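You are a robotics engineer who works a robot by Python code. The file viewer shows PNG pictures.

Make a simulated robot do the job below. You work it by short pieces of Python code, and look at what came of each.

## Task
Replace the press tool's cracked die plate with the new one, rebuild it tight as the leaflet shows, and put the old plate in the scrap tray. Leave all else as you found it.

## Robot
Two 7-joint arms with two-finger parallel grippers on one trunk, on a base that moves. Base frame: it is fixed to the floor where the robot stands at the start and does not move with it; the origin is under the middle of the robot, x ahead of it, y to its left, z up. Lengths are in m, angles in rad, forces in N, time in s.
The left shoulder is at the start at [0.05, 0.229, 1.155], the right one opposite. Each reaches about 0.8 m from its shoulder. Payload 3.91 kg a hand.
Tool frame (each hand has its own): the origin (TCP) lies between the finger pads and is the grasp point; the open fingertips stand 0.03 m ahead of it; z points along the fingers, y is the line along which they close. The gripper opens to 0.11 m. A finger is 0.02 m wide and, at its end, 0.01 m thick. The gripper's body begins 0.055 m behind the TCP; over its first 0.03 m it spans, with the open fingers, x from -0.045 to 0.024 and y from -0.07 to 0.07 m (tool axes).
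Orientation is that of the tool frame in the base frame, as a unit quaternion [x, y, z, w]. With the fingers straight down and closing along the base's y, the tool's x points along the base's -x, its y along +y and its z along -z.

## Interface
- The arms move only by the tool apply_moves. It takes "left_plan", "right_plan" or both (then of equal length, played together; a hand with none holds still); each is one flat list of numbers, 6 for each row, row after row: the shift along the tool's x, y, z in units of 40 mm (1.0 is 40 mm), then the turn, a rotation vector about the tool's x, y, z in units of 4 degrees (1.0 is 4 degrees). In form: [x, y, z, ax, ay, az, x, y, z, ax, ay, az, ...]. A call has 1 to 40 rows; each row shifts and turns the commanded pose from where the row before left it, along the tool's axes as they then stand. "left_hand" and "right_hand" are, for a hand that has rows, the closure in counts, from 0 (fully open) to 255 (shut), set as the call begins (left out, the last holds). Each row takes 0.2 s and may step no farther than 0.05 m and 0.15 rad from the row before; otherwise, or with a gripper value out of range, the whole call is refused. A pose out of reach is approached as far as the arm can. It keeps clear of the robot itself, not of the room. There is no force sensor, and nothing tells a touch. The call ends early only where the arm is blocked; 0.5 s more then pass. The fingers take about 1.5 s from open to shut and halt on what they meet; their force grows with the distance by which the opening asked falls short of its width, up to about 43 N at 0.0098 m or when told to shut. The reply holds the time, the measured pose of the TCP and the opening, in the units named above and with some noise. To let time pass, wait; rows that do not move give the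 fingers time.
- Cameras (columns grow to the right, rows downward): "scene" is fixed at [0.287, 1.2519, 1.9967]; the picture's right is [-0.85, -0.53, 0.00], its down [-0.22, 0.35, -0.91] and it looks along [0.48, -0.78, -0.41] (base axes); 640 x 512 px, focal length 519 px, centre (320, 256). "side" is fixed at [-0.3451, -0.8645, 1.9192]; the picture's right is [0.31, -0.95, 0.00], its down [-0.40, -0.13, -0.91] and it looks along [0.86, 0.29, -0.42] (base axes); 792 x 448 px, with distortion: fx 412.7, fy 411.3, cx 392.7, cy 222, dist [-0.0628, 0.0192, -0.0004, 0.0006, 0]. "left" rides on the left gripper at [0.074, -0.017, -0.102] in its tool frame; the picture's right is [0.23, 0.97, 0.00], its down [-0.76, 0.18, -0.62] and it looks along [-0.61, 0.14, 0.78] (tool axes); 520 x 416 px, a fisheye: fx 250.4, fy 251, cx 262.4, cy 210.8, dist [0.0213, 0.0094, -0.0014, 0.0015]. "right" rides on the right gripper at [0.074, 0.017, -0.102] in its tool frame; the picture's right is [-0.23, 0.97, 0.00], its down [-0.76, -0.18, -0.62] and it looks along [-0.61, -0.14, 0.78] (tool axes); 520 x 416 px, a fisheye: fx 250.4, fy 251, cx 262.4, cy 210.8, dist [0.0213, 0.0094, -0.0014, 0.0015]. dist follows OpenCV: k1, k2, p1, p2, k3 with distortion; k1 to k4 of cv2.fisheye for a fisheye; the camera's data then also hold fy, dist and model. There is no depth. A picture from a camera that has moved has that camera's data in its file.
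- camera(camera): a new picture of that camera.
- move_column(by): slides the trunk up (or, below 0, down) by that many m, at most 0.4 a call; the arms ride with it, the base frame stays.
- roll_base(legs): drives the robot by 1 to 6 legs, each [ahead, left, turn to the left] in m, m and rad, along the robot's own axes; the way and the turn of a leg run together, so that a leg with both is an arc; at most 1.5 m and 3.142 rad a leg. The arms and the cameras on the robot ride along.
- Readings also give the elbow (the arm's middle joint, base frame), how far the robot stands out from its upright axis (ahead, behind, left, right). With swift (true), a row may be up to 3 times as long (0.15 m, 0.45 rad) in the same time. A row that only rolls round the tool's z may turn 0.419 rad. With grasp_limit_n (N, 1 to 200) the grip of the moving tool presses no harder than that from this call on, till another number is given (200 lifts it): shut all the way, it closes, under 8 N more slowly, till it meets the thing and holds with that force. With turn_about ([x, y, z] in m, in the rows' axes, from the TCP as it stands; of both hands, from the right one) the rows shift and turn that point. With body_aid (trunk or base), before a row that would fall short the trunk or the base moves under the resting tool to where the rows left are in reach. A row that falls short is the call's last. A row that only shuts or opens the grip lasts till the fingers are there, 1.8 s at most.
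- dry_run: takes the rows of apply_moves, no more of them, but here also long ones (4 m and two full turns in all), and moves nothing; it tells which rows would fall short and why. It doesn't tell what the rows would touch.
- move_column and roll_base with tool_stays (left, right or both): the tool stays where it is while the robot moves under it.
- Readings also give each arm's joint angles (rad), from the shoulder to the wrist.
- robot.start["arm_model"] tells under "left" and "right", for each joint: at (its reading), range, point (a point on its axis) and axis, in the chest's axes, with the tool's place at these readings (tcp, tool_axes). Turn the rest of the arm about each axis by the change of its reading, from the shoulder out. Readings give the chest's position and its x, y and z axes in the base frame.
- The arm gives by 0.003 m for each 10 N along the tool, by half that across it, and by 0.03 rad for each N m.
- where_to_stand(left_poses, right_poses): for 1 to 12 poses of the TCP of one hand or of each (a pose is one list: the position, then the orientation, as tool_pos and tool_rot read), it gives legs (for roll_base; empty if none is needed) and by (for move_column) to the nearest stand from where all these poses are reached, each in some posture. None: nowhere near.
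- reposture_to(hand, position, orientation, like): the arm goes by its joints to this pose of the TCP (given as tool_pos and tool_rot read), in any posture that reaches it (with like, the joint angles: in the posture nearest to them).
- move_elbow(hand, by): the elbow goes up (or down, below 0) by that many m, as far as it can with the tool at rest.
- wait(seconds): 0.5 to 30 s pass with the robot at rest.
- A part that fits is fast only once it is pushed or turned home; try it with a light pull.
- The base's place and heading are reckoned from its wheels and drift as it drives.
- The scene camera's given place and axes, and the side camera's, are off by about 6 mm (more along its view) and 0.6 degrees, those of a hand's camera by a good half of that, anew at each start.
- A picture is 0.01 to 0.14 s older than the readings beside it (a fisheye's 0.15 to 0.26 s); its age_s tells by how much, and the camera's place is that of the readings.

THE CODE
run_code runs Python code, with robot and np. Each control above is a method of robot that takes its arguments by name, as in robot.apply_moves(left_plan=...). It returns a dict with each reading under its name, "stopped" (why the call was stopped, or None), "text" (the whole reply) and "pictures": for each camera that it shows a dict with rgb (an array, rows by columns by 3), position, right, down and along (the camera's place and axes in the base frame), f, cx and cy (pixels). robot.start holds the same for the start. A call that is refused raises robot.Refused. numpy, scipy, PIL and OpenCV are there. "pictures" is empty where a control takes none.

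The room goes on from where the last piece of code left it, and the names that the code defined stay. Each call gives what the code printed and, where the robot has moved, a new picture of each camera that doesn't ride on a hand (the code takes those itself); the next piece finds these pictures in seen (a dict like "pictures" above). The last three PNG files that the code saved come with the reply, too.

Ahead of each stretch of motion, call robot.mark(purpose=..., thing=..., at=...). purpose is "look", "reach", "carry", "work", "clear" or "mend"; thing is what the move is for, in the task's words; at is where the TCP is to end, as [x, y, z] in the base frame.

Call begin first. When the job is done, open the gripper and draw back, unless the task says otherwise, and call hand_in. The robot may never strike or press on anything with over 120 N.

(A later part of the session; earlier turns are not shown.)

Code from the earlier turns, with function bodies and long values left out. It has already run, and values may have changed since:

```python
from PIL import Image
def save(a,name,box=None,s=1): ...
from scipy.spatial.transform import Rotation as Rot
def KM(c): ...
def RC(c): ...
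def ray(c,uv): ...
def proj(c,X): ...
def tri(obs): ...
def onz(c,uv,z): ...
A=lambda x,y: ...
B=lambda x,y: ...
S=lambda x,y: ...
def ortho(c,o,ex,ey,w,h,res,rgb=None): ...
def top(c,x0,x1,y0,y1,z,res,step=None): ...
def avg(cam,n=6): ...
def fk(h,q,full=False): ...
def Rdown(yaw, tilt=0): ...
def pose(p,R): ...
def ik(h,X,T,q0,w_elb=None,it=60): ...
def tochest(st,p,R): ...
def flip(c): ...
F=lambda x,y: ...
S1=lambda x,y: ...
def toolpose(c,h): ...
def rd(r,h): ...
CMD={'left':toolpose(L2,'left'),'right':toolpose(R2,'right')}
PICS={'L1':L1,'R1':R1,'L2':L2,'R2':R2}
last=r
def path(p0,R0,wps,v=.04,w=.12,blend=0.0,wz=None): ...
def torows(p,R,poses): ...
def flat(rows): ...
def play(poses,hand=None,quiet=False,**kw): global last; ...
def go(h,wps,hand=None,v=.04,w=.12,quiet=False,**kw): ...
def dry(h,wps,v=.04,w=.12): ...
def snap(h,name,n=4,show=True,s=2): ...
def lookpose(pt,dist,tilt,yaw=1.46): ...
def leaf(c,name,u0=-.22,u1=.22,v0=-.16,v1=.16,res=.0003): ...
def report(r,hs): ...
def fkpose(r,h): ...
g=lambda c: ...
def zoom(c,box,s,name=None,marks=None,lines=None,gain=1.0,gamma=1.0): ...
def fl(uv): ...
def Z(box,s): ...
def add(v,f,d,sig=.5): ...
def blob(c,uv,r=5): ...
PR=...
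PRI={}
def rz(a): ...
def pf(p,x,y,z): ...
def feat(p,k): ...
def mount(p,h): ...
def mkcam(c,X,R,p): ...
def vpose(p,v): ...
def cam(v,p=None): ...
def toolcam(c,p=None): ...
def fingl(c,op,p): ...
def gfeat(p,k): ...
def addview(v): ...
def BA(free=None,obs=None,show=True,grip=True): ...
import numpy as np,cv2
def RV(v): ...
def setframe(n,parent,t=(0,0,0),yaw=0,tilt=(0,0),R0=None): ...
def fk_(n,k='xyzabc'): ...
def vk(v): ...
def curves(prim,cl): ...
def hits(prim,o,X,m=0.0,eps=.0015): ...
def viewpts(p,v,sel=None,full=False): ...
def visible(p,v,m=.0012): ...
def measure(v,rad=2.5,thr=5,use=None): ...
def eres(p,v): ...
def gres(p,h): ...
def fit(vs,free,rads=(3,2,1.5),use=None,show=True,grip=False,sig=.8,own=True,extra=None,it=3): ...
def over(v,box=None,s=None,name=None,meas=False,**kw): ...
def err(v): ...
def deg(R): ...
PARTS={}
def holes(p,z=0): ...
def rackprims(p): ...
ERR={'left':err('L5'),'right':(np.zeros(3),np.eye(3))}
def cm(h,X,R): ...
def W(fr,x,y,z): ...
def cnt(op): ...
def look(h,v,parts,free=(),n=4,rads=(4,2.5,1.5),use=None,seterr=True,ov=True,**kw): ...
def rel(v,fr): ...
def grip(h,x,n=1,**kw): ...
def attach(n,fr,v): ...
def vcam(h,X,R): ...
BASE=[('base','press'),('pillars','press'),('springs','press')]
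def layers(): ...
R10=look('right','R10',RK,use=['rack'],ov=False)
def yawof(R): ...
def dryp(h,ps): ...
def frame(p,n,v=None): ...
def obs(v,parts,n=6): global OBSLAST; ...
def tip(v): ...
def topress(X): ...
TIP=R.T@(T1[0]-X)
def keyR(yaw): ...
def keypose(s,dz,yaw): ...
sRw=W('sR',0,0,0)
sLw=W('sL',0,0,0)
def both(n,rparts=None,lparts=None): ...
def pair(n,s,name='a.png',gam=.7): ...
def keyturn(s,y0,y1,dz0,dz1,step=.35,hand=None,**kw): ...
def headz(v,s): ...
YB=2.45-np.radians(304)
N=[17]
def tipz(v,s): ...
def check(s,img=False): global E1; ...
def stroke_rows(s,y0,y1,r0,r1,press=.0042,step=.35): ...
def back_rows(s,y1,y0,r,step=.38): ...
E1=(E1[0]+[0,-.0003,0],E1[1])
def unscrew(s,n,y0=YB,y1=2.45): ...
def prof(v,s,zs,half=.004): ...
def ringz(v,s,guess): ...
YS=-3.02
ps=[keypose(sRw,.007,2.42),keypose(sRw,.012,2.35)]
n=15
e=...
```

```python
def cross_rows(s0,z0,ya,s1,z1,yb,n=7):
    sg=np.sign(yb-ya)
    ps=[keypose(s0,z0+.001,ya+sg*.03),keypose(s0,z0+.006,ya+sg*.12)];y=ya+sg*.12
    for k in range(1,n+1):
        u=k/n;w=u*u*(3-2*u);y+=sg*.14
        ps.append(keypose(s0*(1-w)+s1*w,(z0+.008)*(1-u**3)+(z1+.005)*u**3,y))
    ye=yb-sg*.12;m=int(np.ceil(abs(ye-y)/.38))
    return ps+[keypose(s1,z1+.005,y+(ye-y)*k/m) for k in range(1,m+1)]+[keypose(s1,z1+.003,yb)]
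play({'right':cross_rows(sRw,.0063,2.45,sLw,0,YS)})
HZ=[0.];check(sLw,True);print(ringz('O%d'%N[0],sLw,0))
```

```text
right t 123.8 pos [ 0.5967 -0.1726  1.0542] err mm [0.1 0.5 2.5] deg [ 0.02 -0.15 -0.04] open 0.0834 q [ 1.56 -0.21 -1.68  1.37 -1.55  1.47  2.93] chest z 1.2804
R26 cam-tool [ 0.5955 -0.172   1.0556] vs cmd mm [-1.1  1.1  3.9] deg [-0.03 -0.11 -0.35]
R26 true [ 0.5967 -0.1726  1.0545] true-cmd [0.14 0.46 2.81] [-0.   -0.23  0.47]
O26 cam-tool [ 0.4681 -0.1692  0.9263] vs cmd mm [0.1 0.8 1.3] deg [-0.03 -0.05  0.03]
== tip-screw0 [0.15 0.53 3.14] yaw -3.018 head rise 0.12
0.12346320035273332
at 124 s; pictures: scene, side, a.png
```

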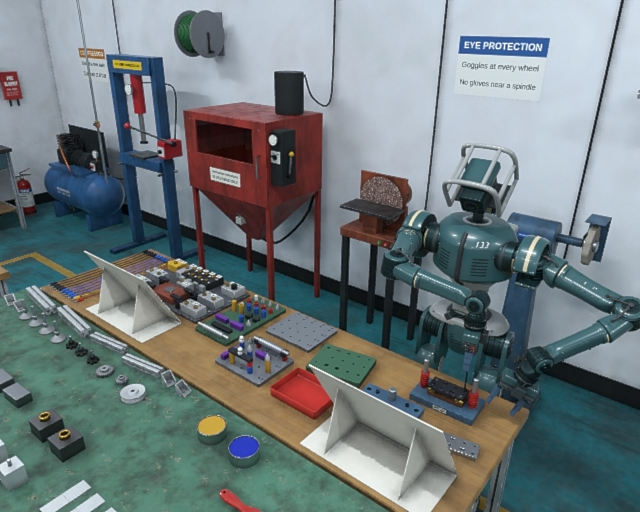

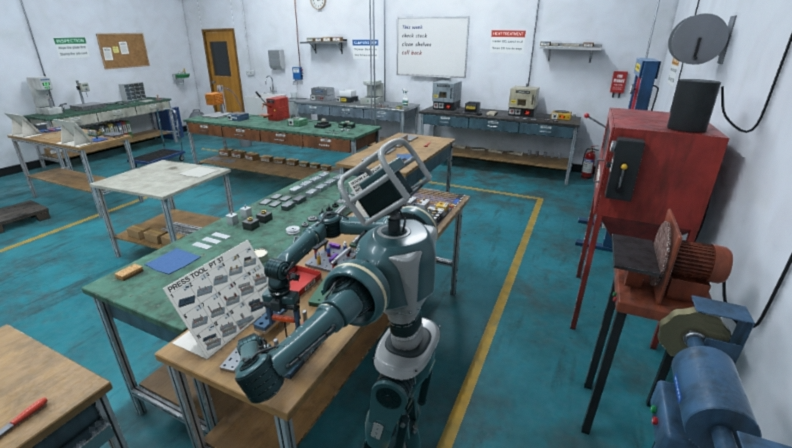

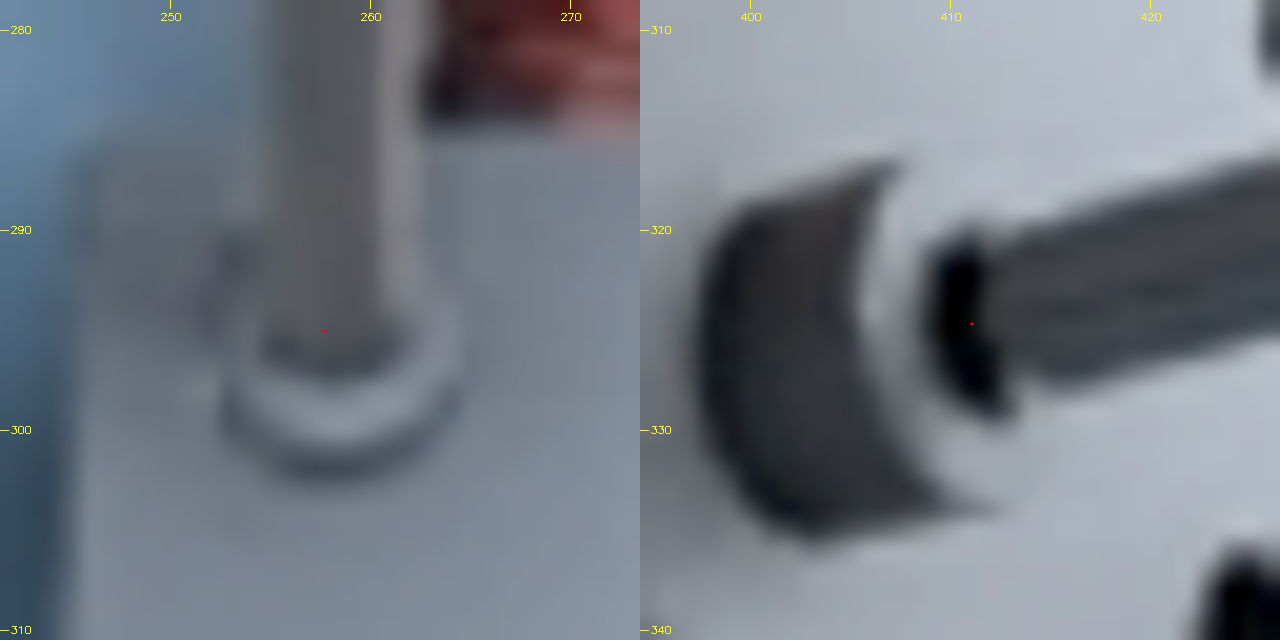

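```python
e=err('R%d'%N[0]);ERR['right']=e
def seat_rows(s,y0,sg,r0,span=1.1,press=.0045):
    ps=[keypose(s,r0,y0),keypose(s,r0-.002,y0+sg*.05)]
    n=int(np.ceil((span-.05)/.135))
    return ps+[keypose(s,r0-min(.0025+.0004*k,press),y0+sg*(.05+(span-.05)*k/n)) for k in range(1,n+1)]
YE=2.55
ps=seat_rows(sLw,YS,1,0);ya=YS+1.1;n=int(np.ceil((YE-ya)/.35))
ps+=[keypose(sLw,-.0045+.001*k/n,ya+(YE-ya)*k/n) for k in range(1,n+1)]
play({'right':ps})
HZ=[.001];check(sLw,True);print(ringz('O%d'%N[0],sLw,.001))
```

```text
right t 128.9 pos [ 0.5969 -0.1718  1.0489] err mm [0.2 1.7 3.8] deg [-0.18 -0.08 -0.43] open 0.0834 q [ 1.55 -0.2  -1.68  1.38 -1.56  1.45 -2.64] chest z 1.2805
R27 cam-tool [ 0.5957 -0.1714  1.0492] vs cmd mm [-1.   2.1  4.2] deg [-0.16  0.06 -0.27]
R27 true [ 0.5975 -0.1727  1.048 ] true-cmd [0.72 0.83 2.94] [-0.31 -0.1  -0.46]
O27 cam-tool [ 0.468  -0.1693  0.9264] vs cmd mm [0.  0.7 1.4] deg [-0.02 -0.06  0.03]
== tip-screw0 [ 0.28 -0.33 -3.37] yaw 2.534 head rise 0.60
0.8125901011809692
at 129 s; pictures: scene, side, a.png
```

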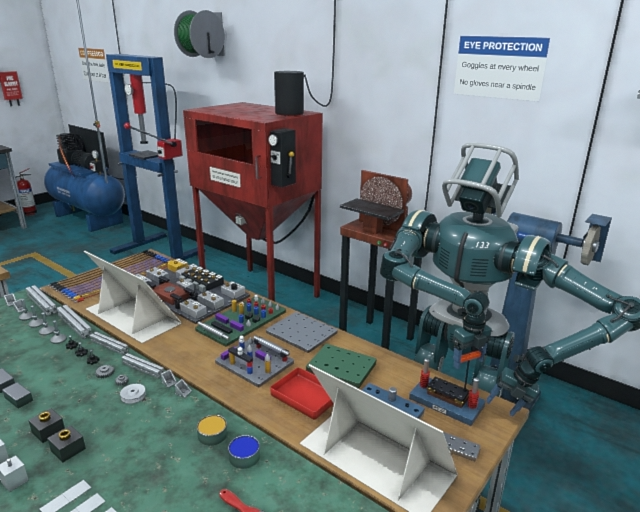

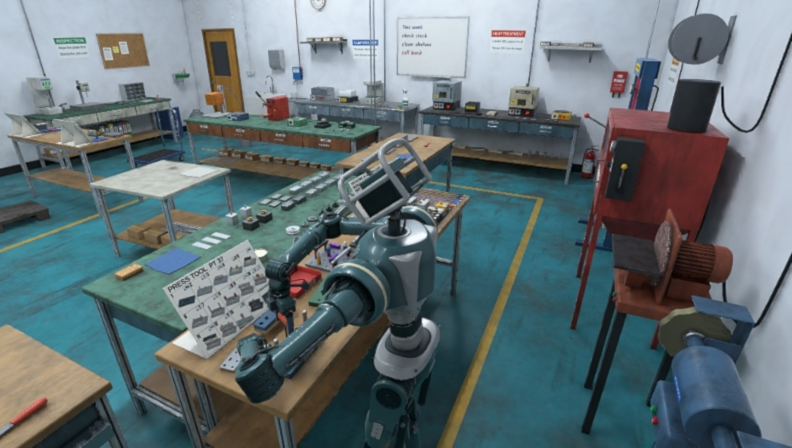

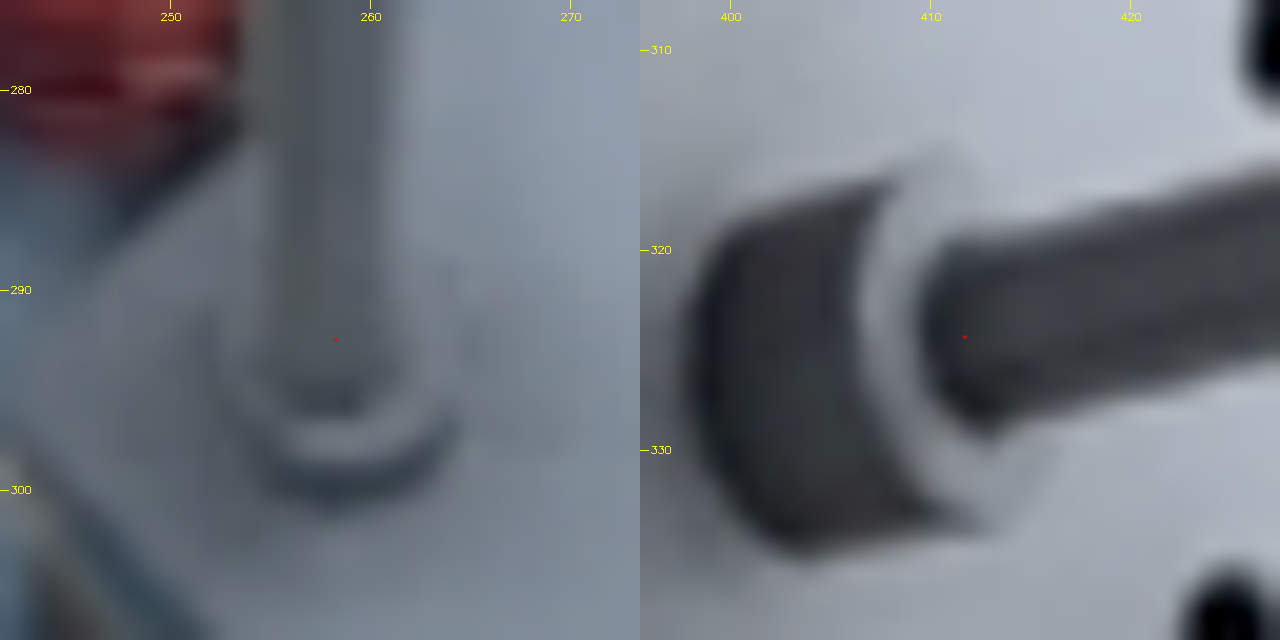

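```python
RISE=[.0007];YCUR=[YE]
def unscrew(s,n,base,y1=2.55,target=.00625):
    for i in range(n):
        r0=RISE[0];y0=YCUR[0]-np.radians(304)
        need=(target-r0)/.00125*2*np.pi+1.2
        if need<3.0: y0=YCUR[0]-np.radians(184)
        ye=min(y1,y0+max(need,3.0)) if need<5 else y1
        r1=min(target,r0+(ye-y0)/2/np.pi*.00125)
        play({'right':back_rows(s,YCUR[0],y0,r0)+stroke_rows(s,y0,ye,r0,r1,press=.0045)});YCUR[0]=ye
        HZ[0]=r1;check(s,True);v='O%d'%N[0]
        RISE[0]=ringz(v,s,r1+base)/1e3-base;dep=tipz('R%d'%N[0],s)[2]/1e3-RISE[0]
        print('   rise %.2f expected %.2f depth %.2f'%(RISE[0]*1e3,r1*1e3,dep*1e3))
        if dep>-.0025: ERR['right']=(ERR['right'][0]+[0,0,min(.001,dep+.003)],ERR['right'][1])
        if last['stopped'] or RISE[0]<r1-.0005 or r1>=target: break
unscrew(sLw,6,.00012)
```

```text
right t 136.7 pos [ 0.5969 -0.1715  1.0502] err mm [0.2 2.  4.4] deg [-0.07 -0.11 -0.07] open 0.0834 q [ 1.56 -0.2  -1.68  1.38 -1.55  1.46 -2.64] chest z 1.2761
R28 cam-tool [ 0.5955 -0.1726  1.0516] vs cmd mm [-1.3  0.9  5.8] deg [-0.05 -0.07 -0.16]
R28 true [ 0.5971 -0.1737  1.0503] true-cmd [ 0.34 -0.18  4.45] [ 0.04 -0.16 -0.37]
O28 cam-tool [ 0.4681 -0.1692  0.9263] vs cmd mm [0.1 0.8 1.3] deg [-0.04 -0.05  0.03]
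== tip-screw0 [ 0.02 -0.54 -1.1 ] yaw 2.535 head rise 1.64
   rise 1.75 expected 1.76 depth -2.85
right t 144.4 pos [ 0.5962 -0.1721  1.0511] err mm [-0.5  1.4  4.2] deg [-0.29 -0.04 -0.32] open 0.0834 q [ 1.57 -0.2  -1.68  1.38 -1.54  1.45 -2.63] chest z 1.2761
R29 cam-tool [ 0.5953 -0.1734  1.0512] vs cmd mm [-1.4  0.1  4.3] deg [-0.1  -0.06 -0.38]
R29 true [ 0.5971 -0.1733  1.0502] true-cmd [0.37 0.22 3.36] [-0.12 -0.16 -0.53]
O29 cam-tool [ 0.468  -0.1691  0.9263] vs cmd mm [0.  0.9 1.3] deg [-0.04 -0.05  0.03]
== tip-screw0 [ 0.06 -0.51 -1.15] yaw 2.533 head rise 2.84
   rise 2.84 expected 2.80 depth -3.99
right t 152.1 pos [ 0.5963 -0.1725  1.0532] err mm [-0.4  1.   5.2] deg [-0.    0.11 -0.43] open 0.0834 q [ 1.57 -0.2  -1.68  1.39 -1.54  1.45 -2.63] chest z 1.2762
R30 cam-tool [ 0.5954 -0.1727  1.0532] vs cmd mm [-1.4  0.8  5.3] deg [-0.07 -0.   -0.4 ]
R30 true [ 0.5972 -0.1735  1.0523] true-cmd [0.44 0.03 4.39] [-0.12 -0.16 -0.7 ]
O30 cam-tool [ 0.4683 -0.1694  0.9265] vs cmd mm [0.3 0.6 1.5] deg [-0.01 -0.04  0.03]
== tip-screw0 [ 0.14 -0.68  0.97] yaw 2.530 head rise 3.69
   rise 3.89 expected 3.89 depth -2.92
right t 159.7 pos [ 0.5972 -0.1731  1.0535] err mm [0.5 0.4 4.5] deg [ 0.14  0.18 -0.18] open 0.0834 q [ 1.58 -0.2  -1.68  1.4  -1.53  1.45 -2.63] chest z 1.2748
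R31 cam-tool [ 0.596  -0.1724  1.055 ] vs cmd mm [-0.7  1.1  6. ] deg [ 0.13  0.23 -0.33]
R31 true [ 0.5978 -0.1737  1.0537] true-cmd [ 1.07 -0.18  4.68] [ 0.01  0.08 -0.66]
O31 cam-tool [ 0.4681 -0.1692  0.9263] vs cmd mm [0.1 0.8 1.3] deg [-0.04 -0.05  0.03]
== tip-screw0 [ 0.23 -0.6   2.31] yaw 2.530 head rise 4.82
   rise 4.89 expected 4.95 depth -2.58
right t 167.2 pos [ 0.5963 -0.1726  1.055 ] err mm [-0.4  0.9  5. ] deg [ 0.07  0.33 -0.44] open 0.0834 q [ 1.59 -0.2  -1.69  1.4  -1.52  1.44 -2.63] chest z 1.2759
R32 cam-tool [ 0.5957 -0.1721  1.0556] vs cmd mm [-1.1  1.4  5.6] deg [ 0.08  0.34 -0.41]
R32 true [ 0.5978 -0.1737  1.0545] true-cmd [ 1.09 -0.17  4.51] [-0.05  0.05 -0.56]
O32 cam-tool [ 0.4682 -0.1691  0.9263] vs cmd mm [0.2 0.9 1.3] deg [-0.04 -0.04  0.02]
== tip-screw0 [ 0.29 -0.74  3.15] yaw 2.532 head rise 6.00
   rise 5.94 expected 5.95 depth -2.79
right t 172.3 pos [ 0.5959 -0.1725  1.0577] err mm [-0.8  1.   7.4] deg [ 0.48  0.34 -0.55] open 0.0834 q [ 1.6  -0.2  -1.69  1.4  -1.52  1.44 -2.41] chest z 1.2759
R33 cam-tool [ 0.5946 -0.172   1.0601] vs cmd mm [-2.2  1.5  9.8] deg [ 0.47  0.3  -0.71]
R33 true [ 0.5973 -0.1734  1.0589] true-cmd [0.52 0.15 8.59] [ 0.3   0.2  -1.33]
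O33 cam-tool [ 0.4682 -0.1694  0.9265] vs cmd mm [0.2 0.6 1.5] deg [-0.01 -0.04  0.03]
== tip-screw0 [-0.6   0.4   7.54] yaw 2.307 head rise 5.94
   rise 6.16 expected 6.25 depth 1.37
at 172 s; pictures: scene, side, a.png
```

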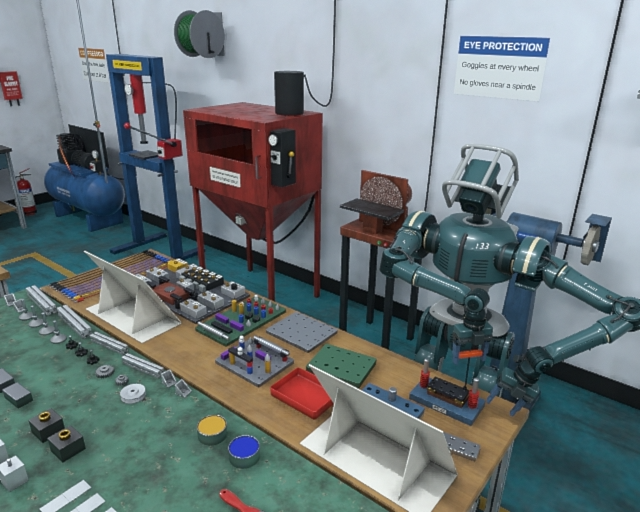

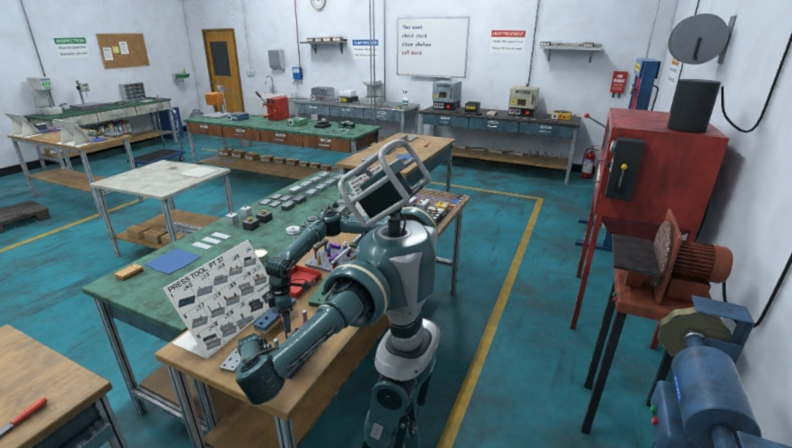

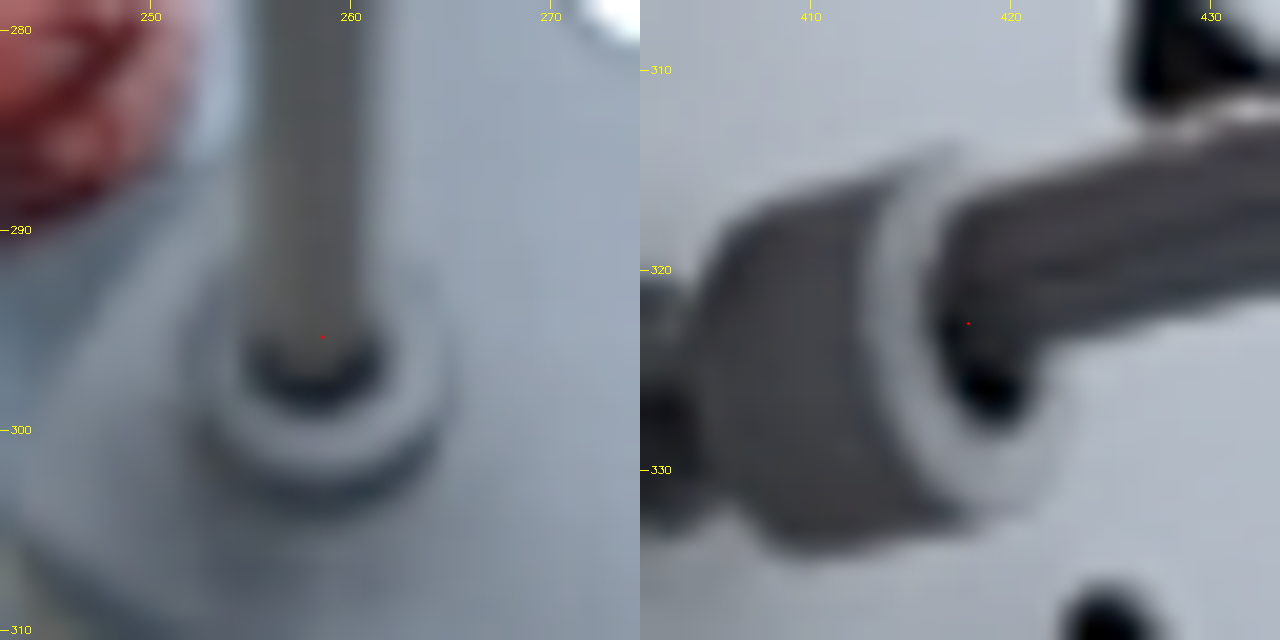

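```python
def headfit(v,s,z):
    setframe('tmpS','press',topress(s)+[0,0,z]);PICS[v]['parts']=BASE+[('stk','press'),('head','tmpS')]
    fit([v],['tmpS.y','tmpS.z'],rads=(3,1.5),use=['head'],own=False,show=False);return ((np.array([PR['tmpS.'+k] for k in 'xyz'])-topress(s))*1e3).round(2)
for n,z in((26,0),(30,.004),(31,.005),(32,.006),(33,.0062)): print(n,headfit('O%d'%n,sLw,z))
for n,z in((20,.004),(22,.006),(24,.0063),(25,.0063),(33,.0063)): print('R',n,headfit('O%d'%n,sRw,z))
Image.fromarray(np.hstack([zoom(PICS['O%d'%n],(392,308,432,340),12,gain=1.4,gamma=.8) for n in(31,32,33)])).save('a.png')
```

```text
26 [ 0.   -0.1   0.16]
30 [ 0.   -0.15  3.77]
31 [ 0.   -0.11  4.89]
32 [ 0.   -0.13  6.05]
33 [ 0.   -0.56  6.37]
R 20 [ 0.   -0.21  4.23]
R 22 [ 0.   -0.2   5.96]
R 24 [ 0.   -0.26  6.26]
R 25 [0.   0.07 6.42]
R 33 [0.   0.13 6.19]
at 172 s; pictures: a.png
```

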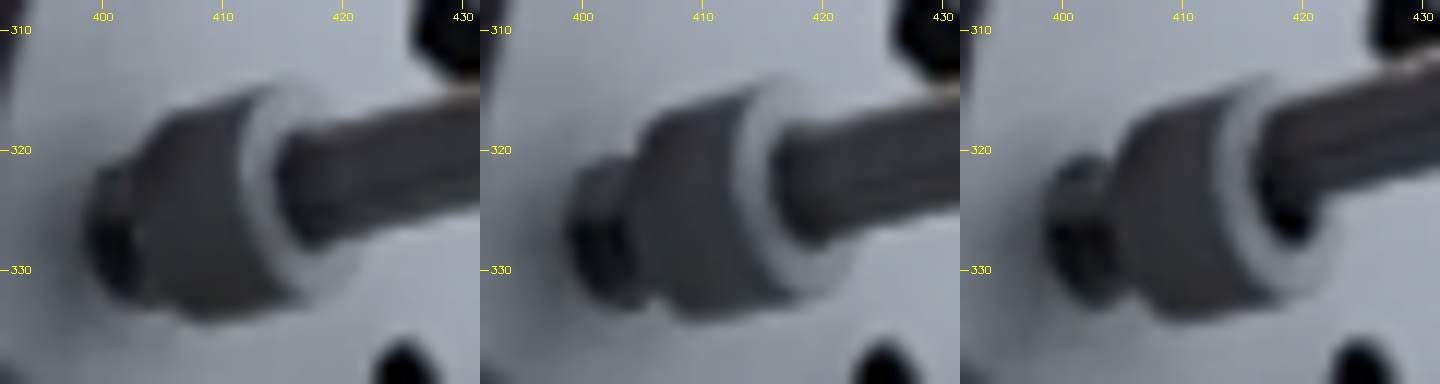

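```python
e=err('R32');ERR['right']=(np.array([.0005,.0005,.0035]),e[1])
KH=W('rack',2*PR['kdx'],PR['kdy'],0);YK=PR['rack.c']
tg=keypose(KH,.006,YK)
robot.mark(purpose="carry",thing="T-handle hex key back to its rack",at=list(keypose(KH,-.019,YK)[0]))
c0=CMD['right'][0]
go('right',[(c0+[0,0,.014],None,.01),(c0+[.04,.04,.024],Rdown(2.0)),([.74,-.105,1.078],Rdown(1.6)),([1.0,-.10,1.06],Rdown(.55)),(tg[0]+[-.01,0,.015],Rdown(.12)),(tg[0],tg[1],.012)],w=.13)
RKH=[('rack','rack'),('shaft','keyH'),('handle','keyHh')]
def rackprims(p):
    h=lambda i,j,r:('hole',(j-2)*p['kdx'],(1-i)*p['kdy'],0,r)
    return [('box',p['Kox'],p['Koy'],-p['Kt'],0,p['Kx'],p['Ky'],'tv'),h(0,0,p['rr0']),h(0,1,p['rr0']),h(0,2,p['rr1']),h(0,3,p['rr1'])]+[h(1,j,p['rr2']) for j in range(4)]+[h(2,0,p['rr3']),h(2,1,p['rr3']),h(2,4,p['rr4'])]+[('rect',(j-2)*p['kdx'],-p['kdy'],0,p['rhx'],p['rhy']) for j in(2,3)]
R34=look('right','R34',RKH,use=['rack'],ov=False)
print('tip-hole',tipz('R34',KH),fl(proj(cam('R34'),KH)),fl(proj(toolcam(R34),TIP)))
Image.fromarray(np.hstack([zoom(R10,(243,280,273,310),20,gamma=.55),zoom(R34,(243,280,273,310),20,gamma=.55,marks=[(proj(cam('R34'),np.array([KH])),(255,0,0)),(proj(toolcam(R34),np.array([TIP])),(255,255,0))])])).save('a.png')
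```

```text
right t 176.9 pos [ 1.1205 -0.104   1.0127] err mm [ 0.8 -4.   5.5] deg [-0.   -0.13 -0.37] open 0.0834 q [ 1.58  1.04 -1.82  1.56 -1.57  1.31 -1.24] chest z 1.2797
R34 cam-tool [ 1.1203 -0.1032  1.0141] vs cmd mm [ 0.5 -3.1  6.9] deg [-0.05  0.07 -0.56]

R34 n 60 med 0.35 corr [ 0.4  3.9 -1.   9.7 -2.4 -4.1] sd [0.6 0.6 0.8 3.3 3.4 3. ]
R34 true [ 1.1207 -0.0993  1.0131] true-cmd [0.99 0.78 5.95] [ 0.51 -0.07 -0.79]
tip-hole [0.7804 1.5751 8.4607] [260.1137 297.3245] [258.3017 294.1995]
at 177 s; pictures: scene, side, a.png
```

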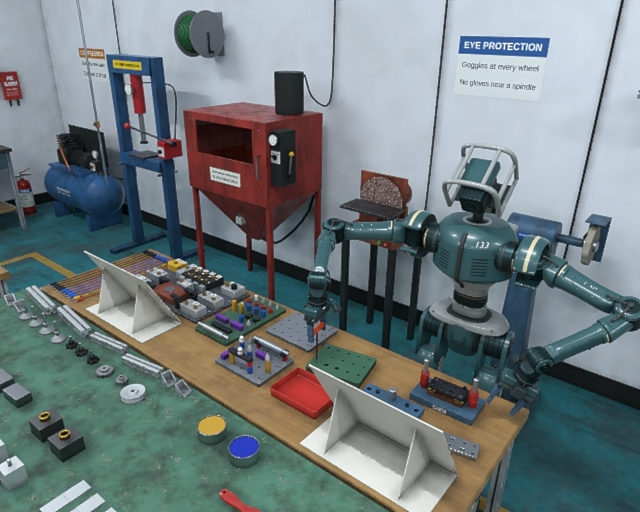

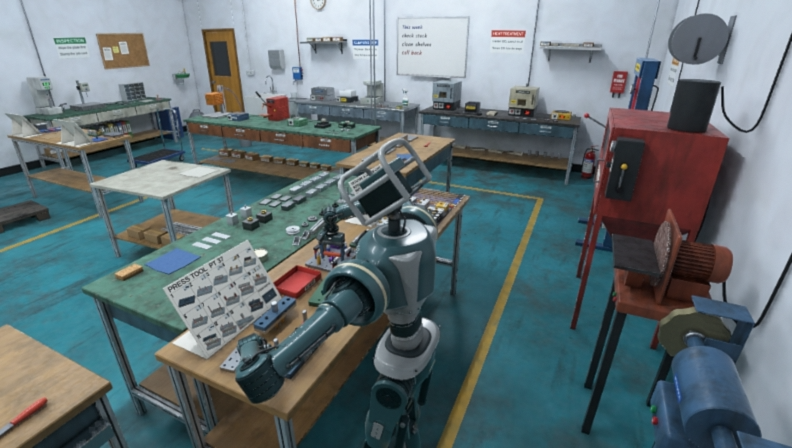

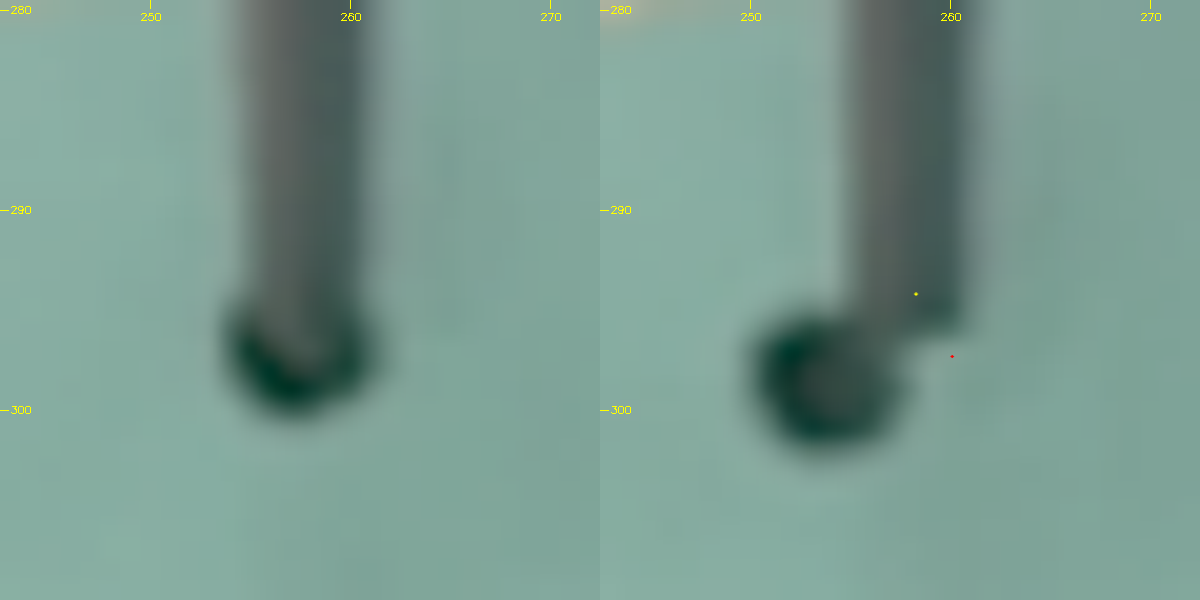

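```python
def sync(h,v):
    """re-base the running pose on the readings (free air only)"""
    c=PICS[v];p1,R1_=c['tp'];p2,R2_=rd(c['rd'],h);p3,R3_=fkpose(c['rd'],h)
    CMD[h]=((p1+p2)/2,Rot.from_matrix([R1_,R2_,R3_]).mean().as_matrix());c['cmd']=CMD[h];ERR[h]=err(v)
CORR={'left':np.zeros(6),'right':np.zeros(6)}
def look(h,v,parts,free=(),n=6,rads=(5,3,1.5),use=None,free_air=True,ov=True,show=False,**kw):
    c=avg(h,n);c['h']=h;c['cmd']=CMD[h];c['open']=last[h+'_opening'];PICS[v]=c
    c['parts']=list(parts);c['tp']=toolpose(c,h);c['rd']={k:x for k,x in last.items() if k not in('pictures','text')};addview(v)
    for k,x in zip(vk(v),CORR[h]*.6): PR[k]=float(x)
    fit([v],list(free),rads=rads,use=use,show=show,**kw)
    CORR[h]=np.array([PR[k] for k in vk(v)]);e,E=err(v);r_=eres(PR,v)
    print(v,'n',len(r_),'med %.2f'%np.median(np.abs(r_)),'true',vpose(PR,v)[0],'true-cmd',(e*1e3).round(2),deg(E).round(2),'corr',(CORR[h]*1e3).round(1))
    if free_air: sync(h,v)
    if ov: over(v)
    return c
for k in vk('R34'): PR[k]=0
fit(['R34'],[],rads=(5,3,1.5),use=['rack']);sync('right','R34')
print('tip-hole',tipz('R34',KH),fl(proj(cam('R34'),KH)))
TIPUV=fl((257.7,294.3))
def retip(z=None):
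    global TIP
    tc=toolcam(PICS['R2']);d=ray(tc,TIPUV);z=z or TIP[2];TIP=tc['position']+d*(z-tc['position'][2])/d[2]
retip();print(TIP)
go('right',[keypose(KH,.002,YK)],v=.004)
R35=look('right','R35',RKH,use=['rack'],ov=False);print('tip-hole',tipz('R35',KH))
zoom(R35,(243,280,273,310),20,'a.png',gamma=.55,marks=[(proj(cam('R35'),np.array([KH])),(255,0,0)),(proj(toolcam(R35),np.array([TIP])),(255,255,0))]);
```

```text
R34 n 244 med 0.29 corr [ 0.5 -0.8 -0.3 -1.3 -1.6  1.7] sd [0.5 0.5 0.5 3.1 2.9 1.6]
tip-hole [ 0.7471 -4.591   9.1242] [253.7886 298.4384]
[ 0.0001 -0.0008  0.1314]
right t 177.9 pos [ 1.1193 -0.0998  1.0062] err mm [-0.5 -0.7 -0.1] deg [ 0.09 -0.23  0.15] open 0.0834 q [ 1.56  1.02 -1.82  1.53 -1.57  1.3  -1.24] chest z 1.2797
R35 n 251 med 0.30 true [ 1.1196 -0.1001  1.0062] true-cmd [-0.2  -1.02 -0.07] [0.03 0.01 0.15] corr [-0.6 -0.5  0.3 -1.8  1.   0.9]
tip-hole [-0.7449 -0.3141  1.5379]
at 178 s; pictures: scene, side, a.png
```

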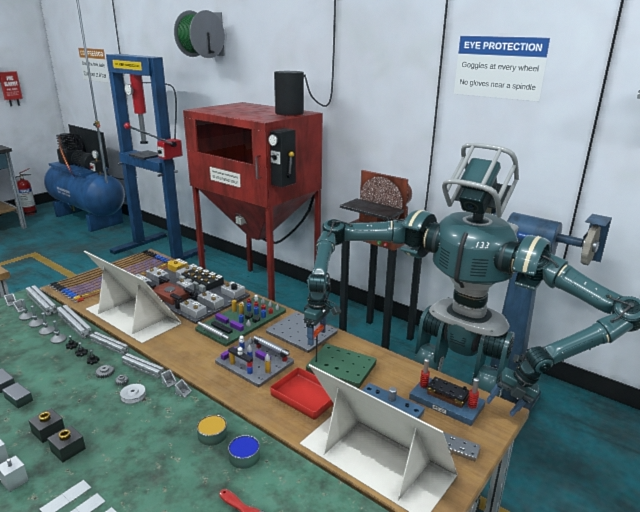

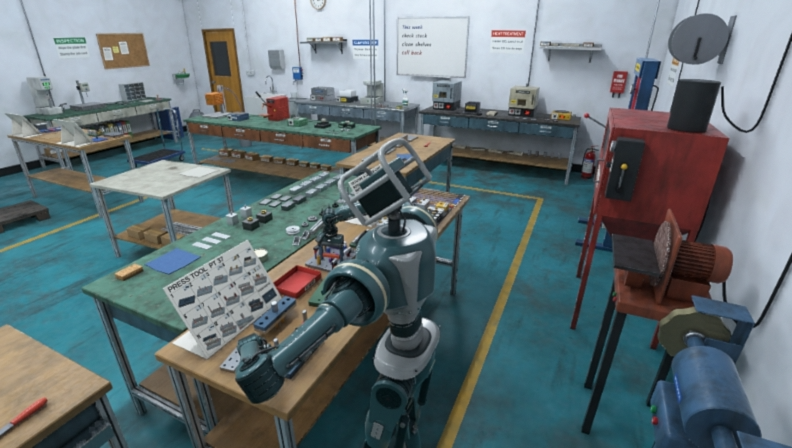

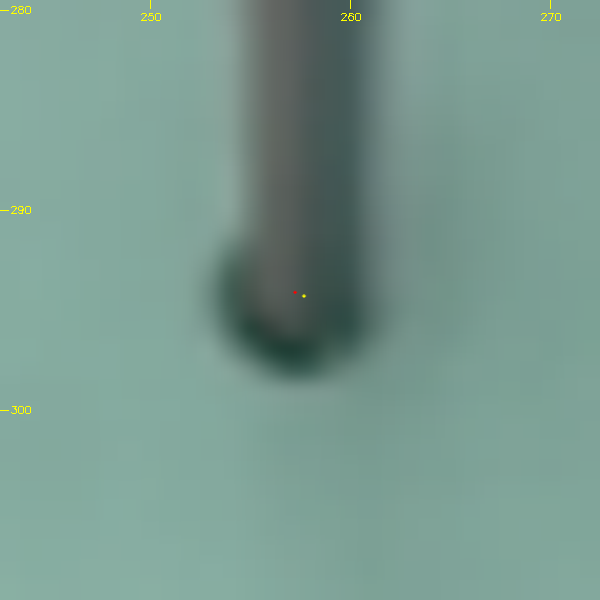

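```python
go('right',[keypose(KH,.0005,YK),keypose(KH,-.004,YK)],v=.002)
if rd(last,'right')[0][2]-CMD['right'][0][2]<.002:
    go('right',[keypose(KH,-.0195,YK)],v=.006)
R36=look('right','R36',RKH,use=['rack'],ov=False,free_air=False);print('tip-hole',tipz('R36',KH))
```

```text
right t 179.0 pos [ 1.1204 -0.0991  1.0001] err mm [ 0.  -0.  -0.4] deg [-0.26  0.07 -0.36] open 0.0834 q [ 1.55  1.01 -1.82  1.52 -1.57  1.3  -1.24] chest z 1.2797
right t 180.1 pos [ 1.1196 -0.0982  0.9848] err mm [-0.8  0.9 -0.2] deg [-0.25 -0.05 -0.13] open 0.0834 q [ 1.52  1.   -1.83  1.5  -1.58  1.26 -1.24] chest z 1.2797
R36 n 243 med 0.31 true [ 1.1199 -0.0992  0.9867] true-cmd [-0.47 -0.11  1.73] [-0.25 -0.12 -0.25] corr [ 1.1 -0.4  0.4 -1.3 -1.3  0.7]
tip-hole [  0.3076  -0.0035 -17.9055]
at 180 s; pictures: scene, side
```

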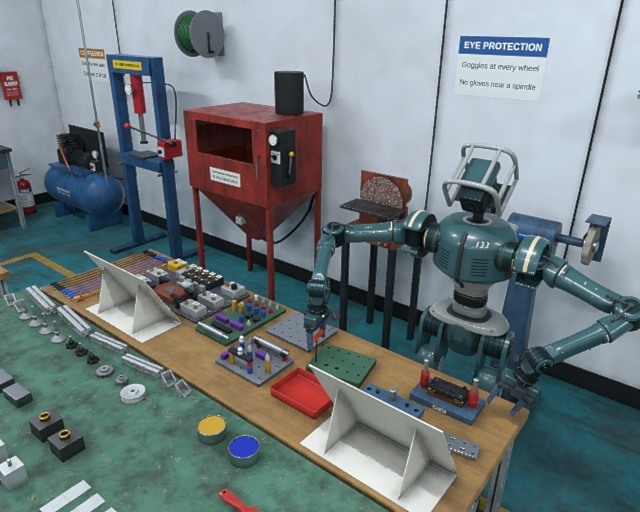

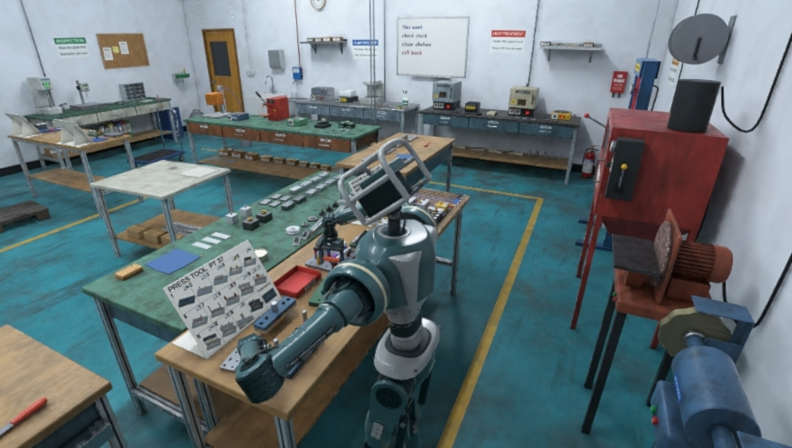

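```python
robot.mark(purpose="clear",thing="T-handle hex key",at=list(CMD['right'][0]+[0,0,.055]))
grip('right',cnt(.104),quiet=True)
c0=CMD['right'][0]
go('right',[(c0+[0,0,.035],None,.02),(c0+[-.012,-.003,.055],None,.025)],quiet=True)
SZ=.0513;YR=0.10
setframe('sR','press',(PR['hx'],PR['hy'],SZ));setframe('sL','press',(-PR['hx'],-PR['hy'],SZ))
gS=(W('sR',0,0,.0195),Rdown(YR))
robot.mark(purpose="reach",thing="right stripper screw",at=list(gS[0]))
a=cm('right',*gS)
go('right',[([.80,-.14,1.045],Rdown(YR)),(a[0]+[.012,0,.085],a[1]),(a[0]+[0,0,.06],a[1],.025),(a[0]+[0,0,.018],a[1],.016)],hand=cnt(.030))
LOW2=BASE+[('stk','press'),('head','sL'),('head','sR')]
R37=look('right','R37',LOW2,use=['base','pillars','stk']);print(rel('R37','sR'))
```

```text
right t 185.3 pos [ 0.696  -0.1479  0.9638] err mm [-0.7  2.6  0.1] deg [-0.23  0.14 -0.32] open 0.0308 q [ 1.48  0.06 -1.84  1.54 -1.66  1.29 -0.27] chest z 1.273
R37 n 200 med 0.41 true [ 0.6979 -0.1493  0.9655] true-cmd [1.14 1.15 1.8 ] [-0.31  0.01 -0.26] corr [ 1.3 -0.4  0.2 -0.3 -1.6  2.2]
(array([ 1.14,  1.7 , 39.17]), array([-0.21, -0.12, 10.93]))
at 185 s; pictures: scene, side, R37o.png
```

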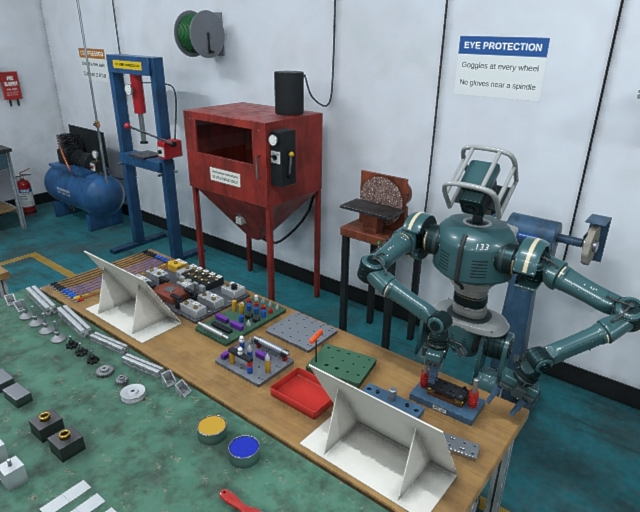

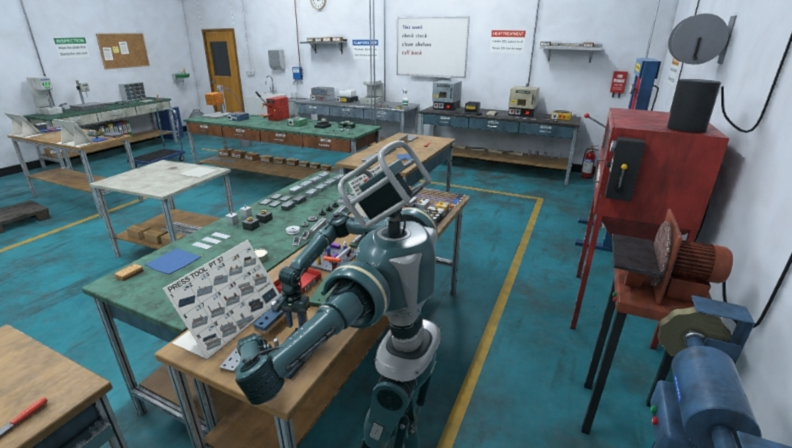

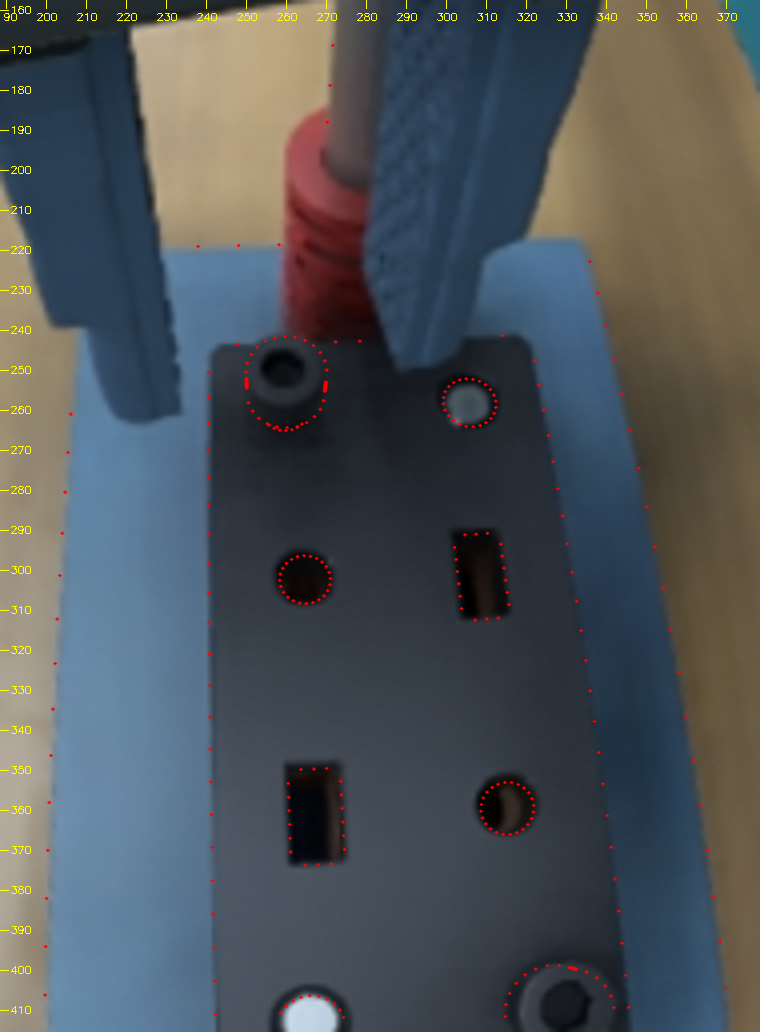

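```python
PR.update(Sdr=.005,Ssr=.004,Sor=.0044,Shx=.0076,Shy=.0042)
for k in('Sdr','Ssr','Sor','Shx','Shy'): PRI[k]=(PR[k],.001)
def sholes(p,z=0): return [q for s in(-1,1) for q in(('hole',s*p['hx'],-s*p['hy'],z,p['Sdr']),('hole',s*p['hx'],s*p['hy'],z,p['Ssr']),('hole',s*p['ox'],s*p['oy'],z,p['Sor']),('rect',s*p['rx'],-s*p['ry'],z,p['Shx'],p['Shy']))]
PARTS['stk']=lambda p:[('box',0,0,0,p['dt'],p['dx'],p['dy'],'tvb')]+[('box',s*(p['dx']-p['gw']),0,p['dt'],p['dt']+p['gt'],p['gw'],p['dy'],'tv') for s in(-1,1)]+[('box',0,0,p['dt']+p['gt'],p['dt']+p['gt']+p['st'],p['dx'],p['dy'],'tv')]+sholes(p,p['dt']+p['gt']+p['st'])
PARTS['strip']=lambda p:[('box',0,0,-p['st'],0,p['dx'],p['dy'],'tv')]+sholes(p)
fit(['R37','R11','L17'],['Sdr','Sor','Shx','Shy','rx','ry','ox','oy'],rads=(2.5,1.5),use=['base','pillars','stk']);sync('right','R37');print(rel('R37','sR'))
go('right',[cm('right',*gS)],v=.008)
R38=look('right','R38',LOW2,use=['base','pillars','stk'],ov=False);print(rel('R38','sR'))
obs('O38',LOW2);zoom(PICS['O38'],(380,250,520,400),7,'b.png',gamma=.75);over('R38',(190,160,380,416))
```

```text
Sdr=4.57(0.14) Sor=4.47(0.08) Shx=7.41(0.15) Shy=3.99(0.10) rx=17.84(0.16) ry=13.89(0.10) ox=18.80(0.12) oy=13.89(0.11)
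R37 n 201 med 0.22 corr [ 0.9 -0.4  0.4 -0.  -1.5  1.7] sd [0.2 0.2 0.4 2.8 3.4 1.9]
R11 n 183 med 0.21 corr [ 0.9  0.8  0.1 -1.  -1.7  1.2] sd [0.4 0.4 0.6 2.3 2.4 2.2]
L17 n 350 med 0.18 corr [ 1.1 -0.9  0.3  2.  -1.2  1. ] sd [0.2 0.3 0.4 2.3 1.7 1.4]
(array([ 0.67,  1.64, 39.38]), array([-0.2 , -0.12, 10.9 ]))
right t 186.5 pos [ 0.6956 -0.1505  0.9429] err mm [ 0.2 -0.5 -1.8] deg [-0.09 -0.09  0.48] open 0.0308 q [ 1.44  0.05 -1.87  1.52 -1.69  1.26 -0.28] chest z 1.273
R38 n 172 med 0.23 true [ 0.6966 -0.1511  0.9447] true-cmd [ 1.12 -1.16  0.01] [-0.18 -0.27  0.23] corr [ 1.5 -2.1 -0.1 -0.4 -1.5  2.2]
(array([-0.  , -0.24, 18.36]), array([-0.11, -0.16, 11.41]))
O38 cam-tool [ 0.4681 -0.1693  0.9264] vs cmd mm [0.1 0.7 1.4] deg [-0.03 -0.04  0.03]
at 186 s; pictures: scene, side, b.png, R38o.png
```

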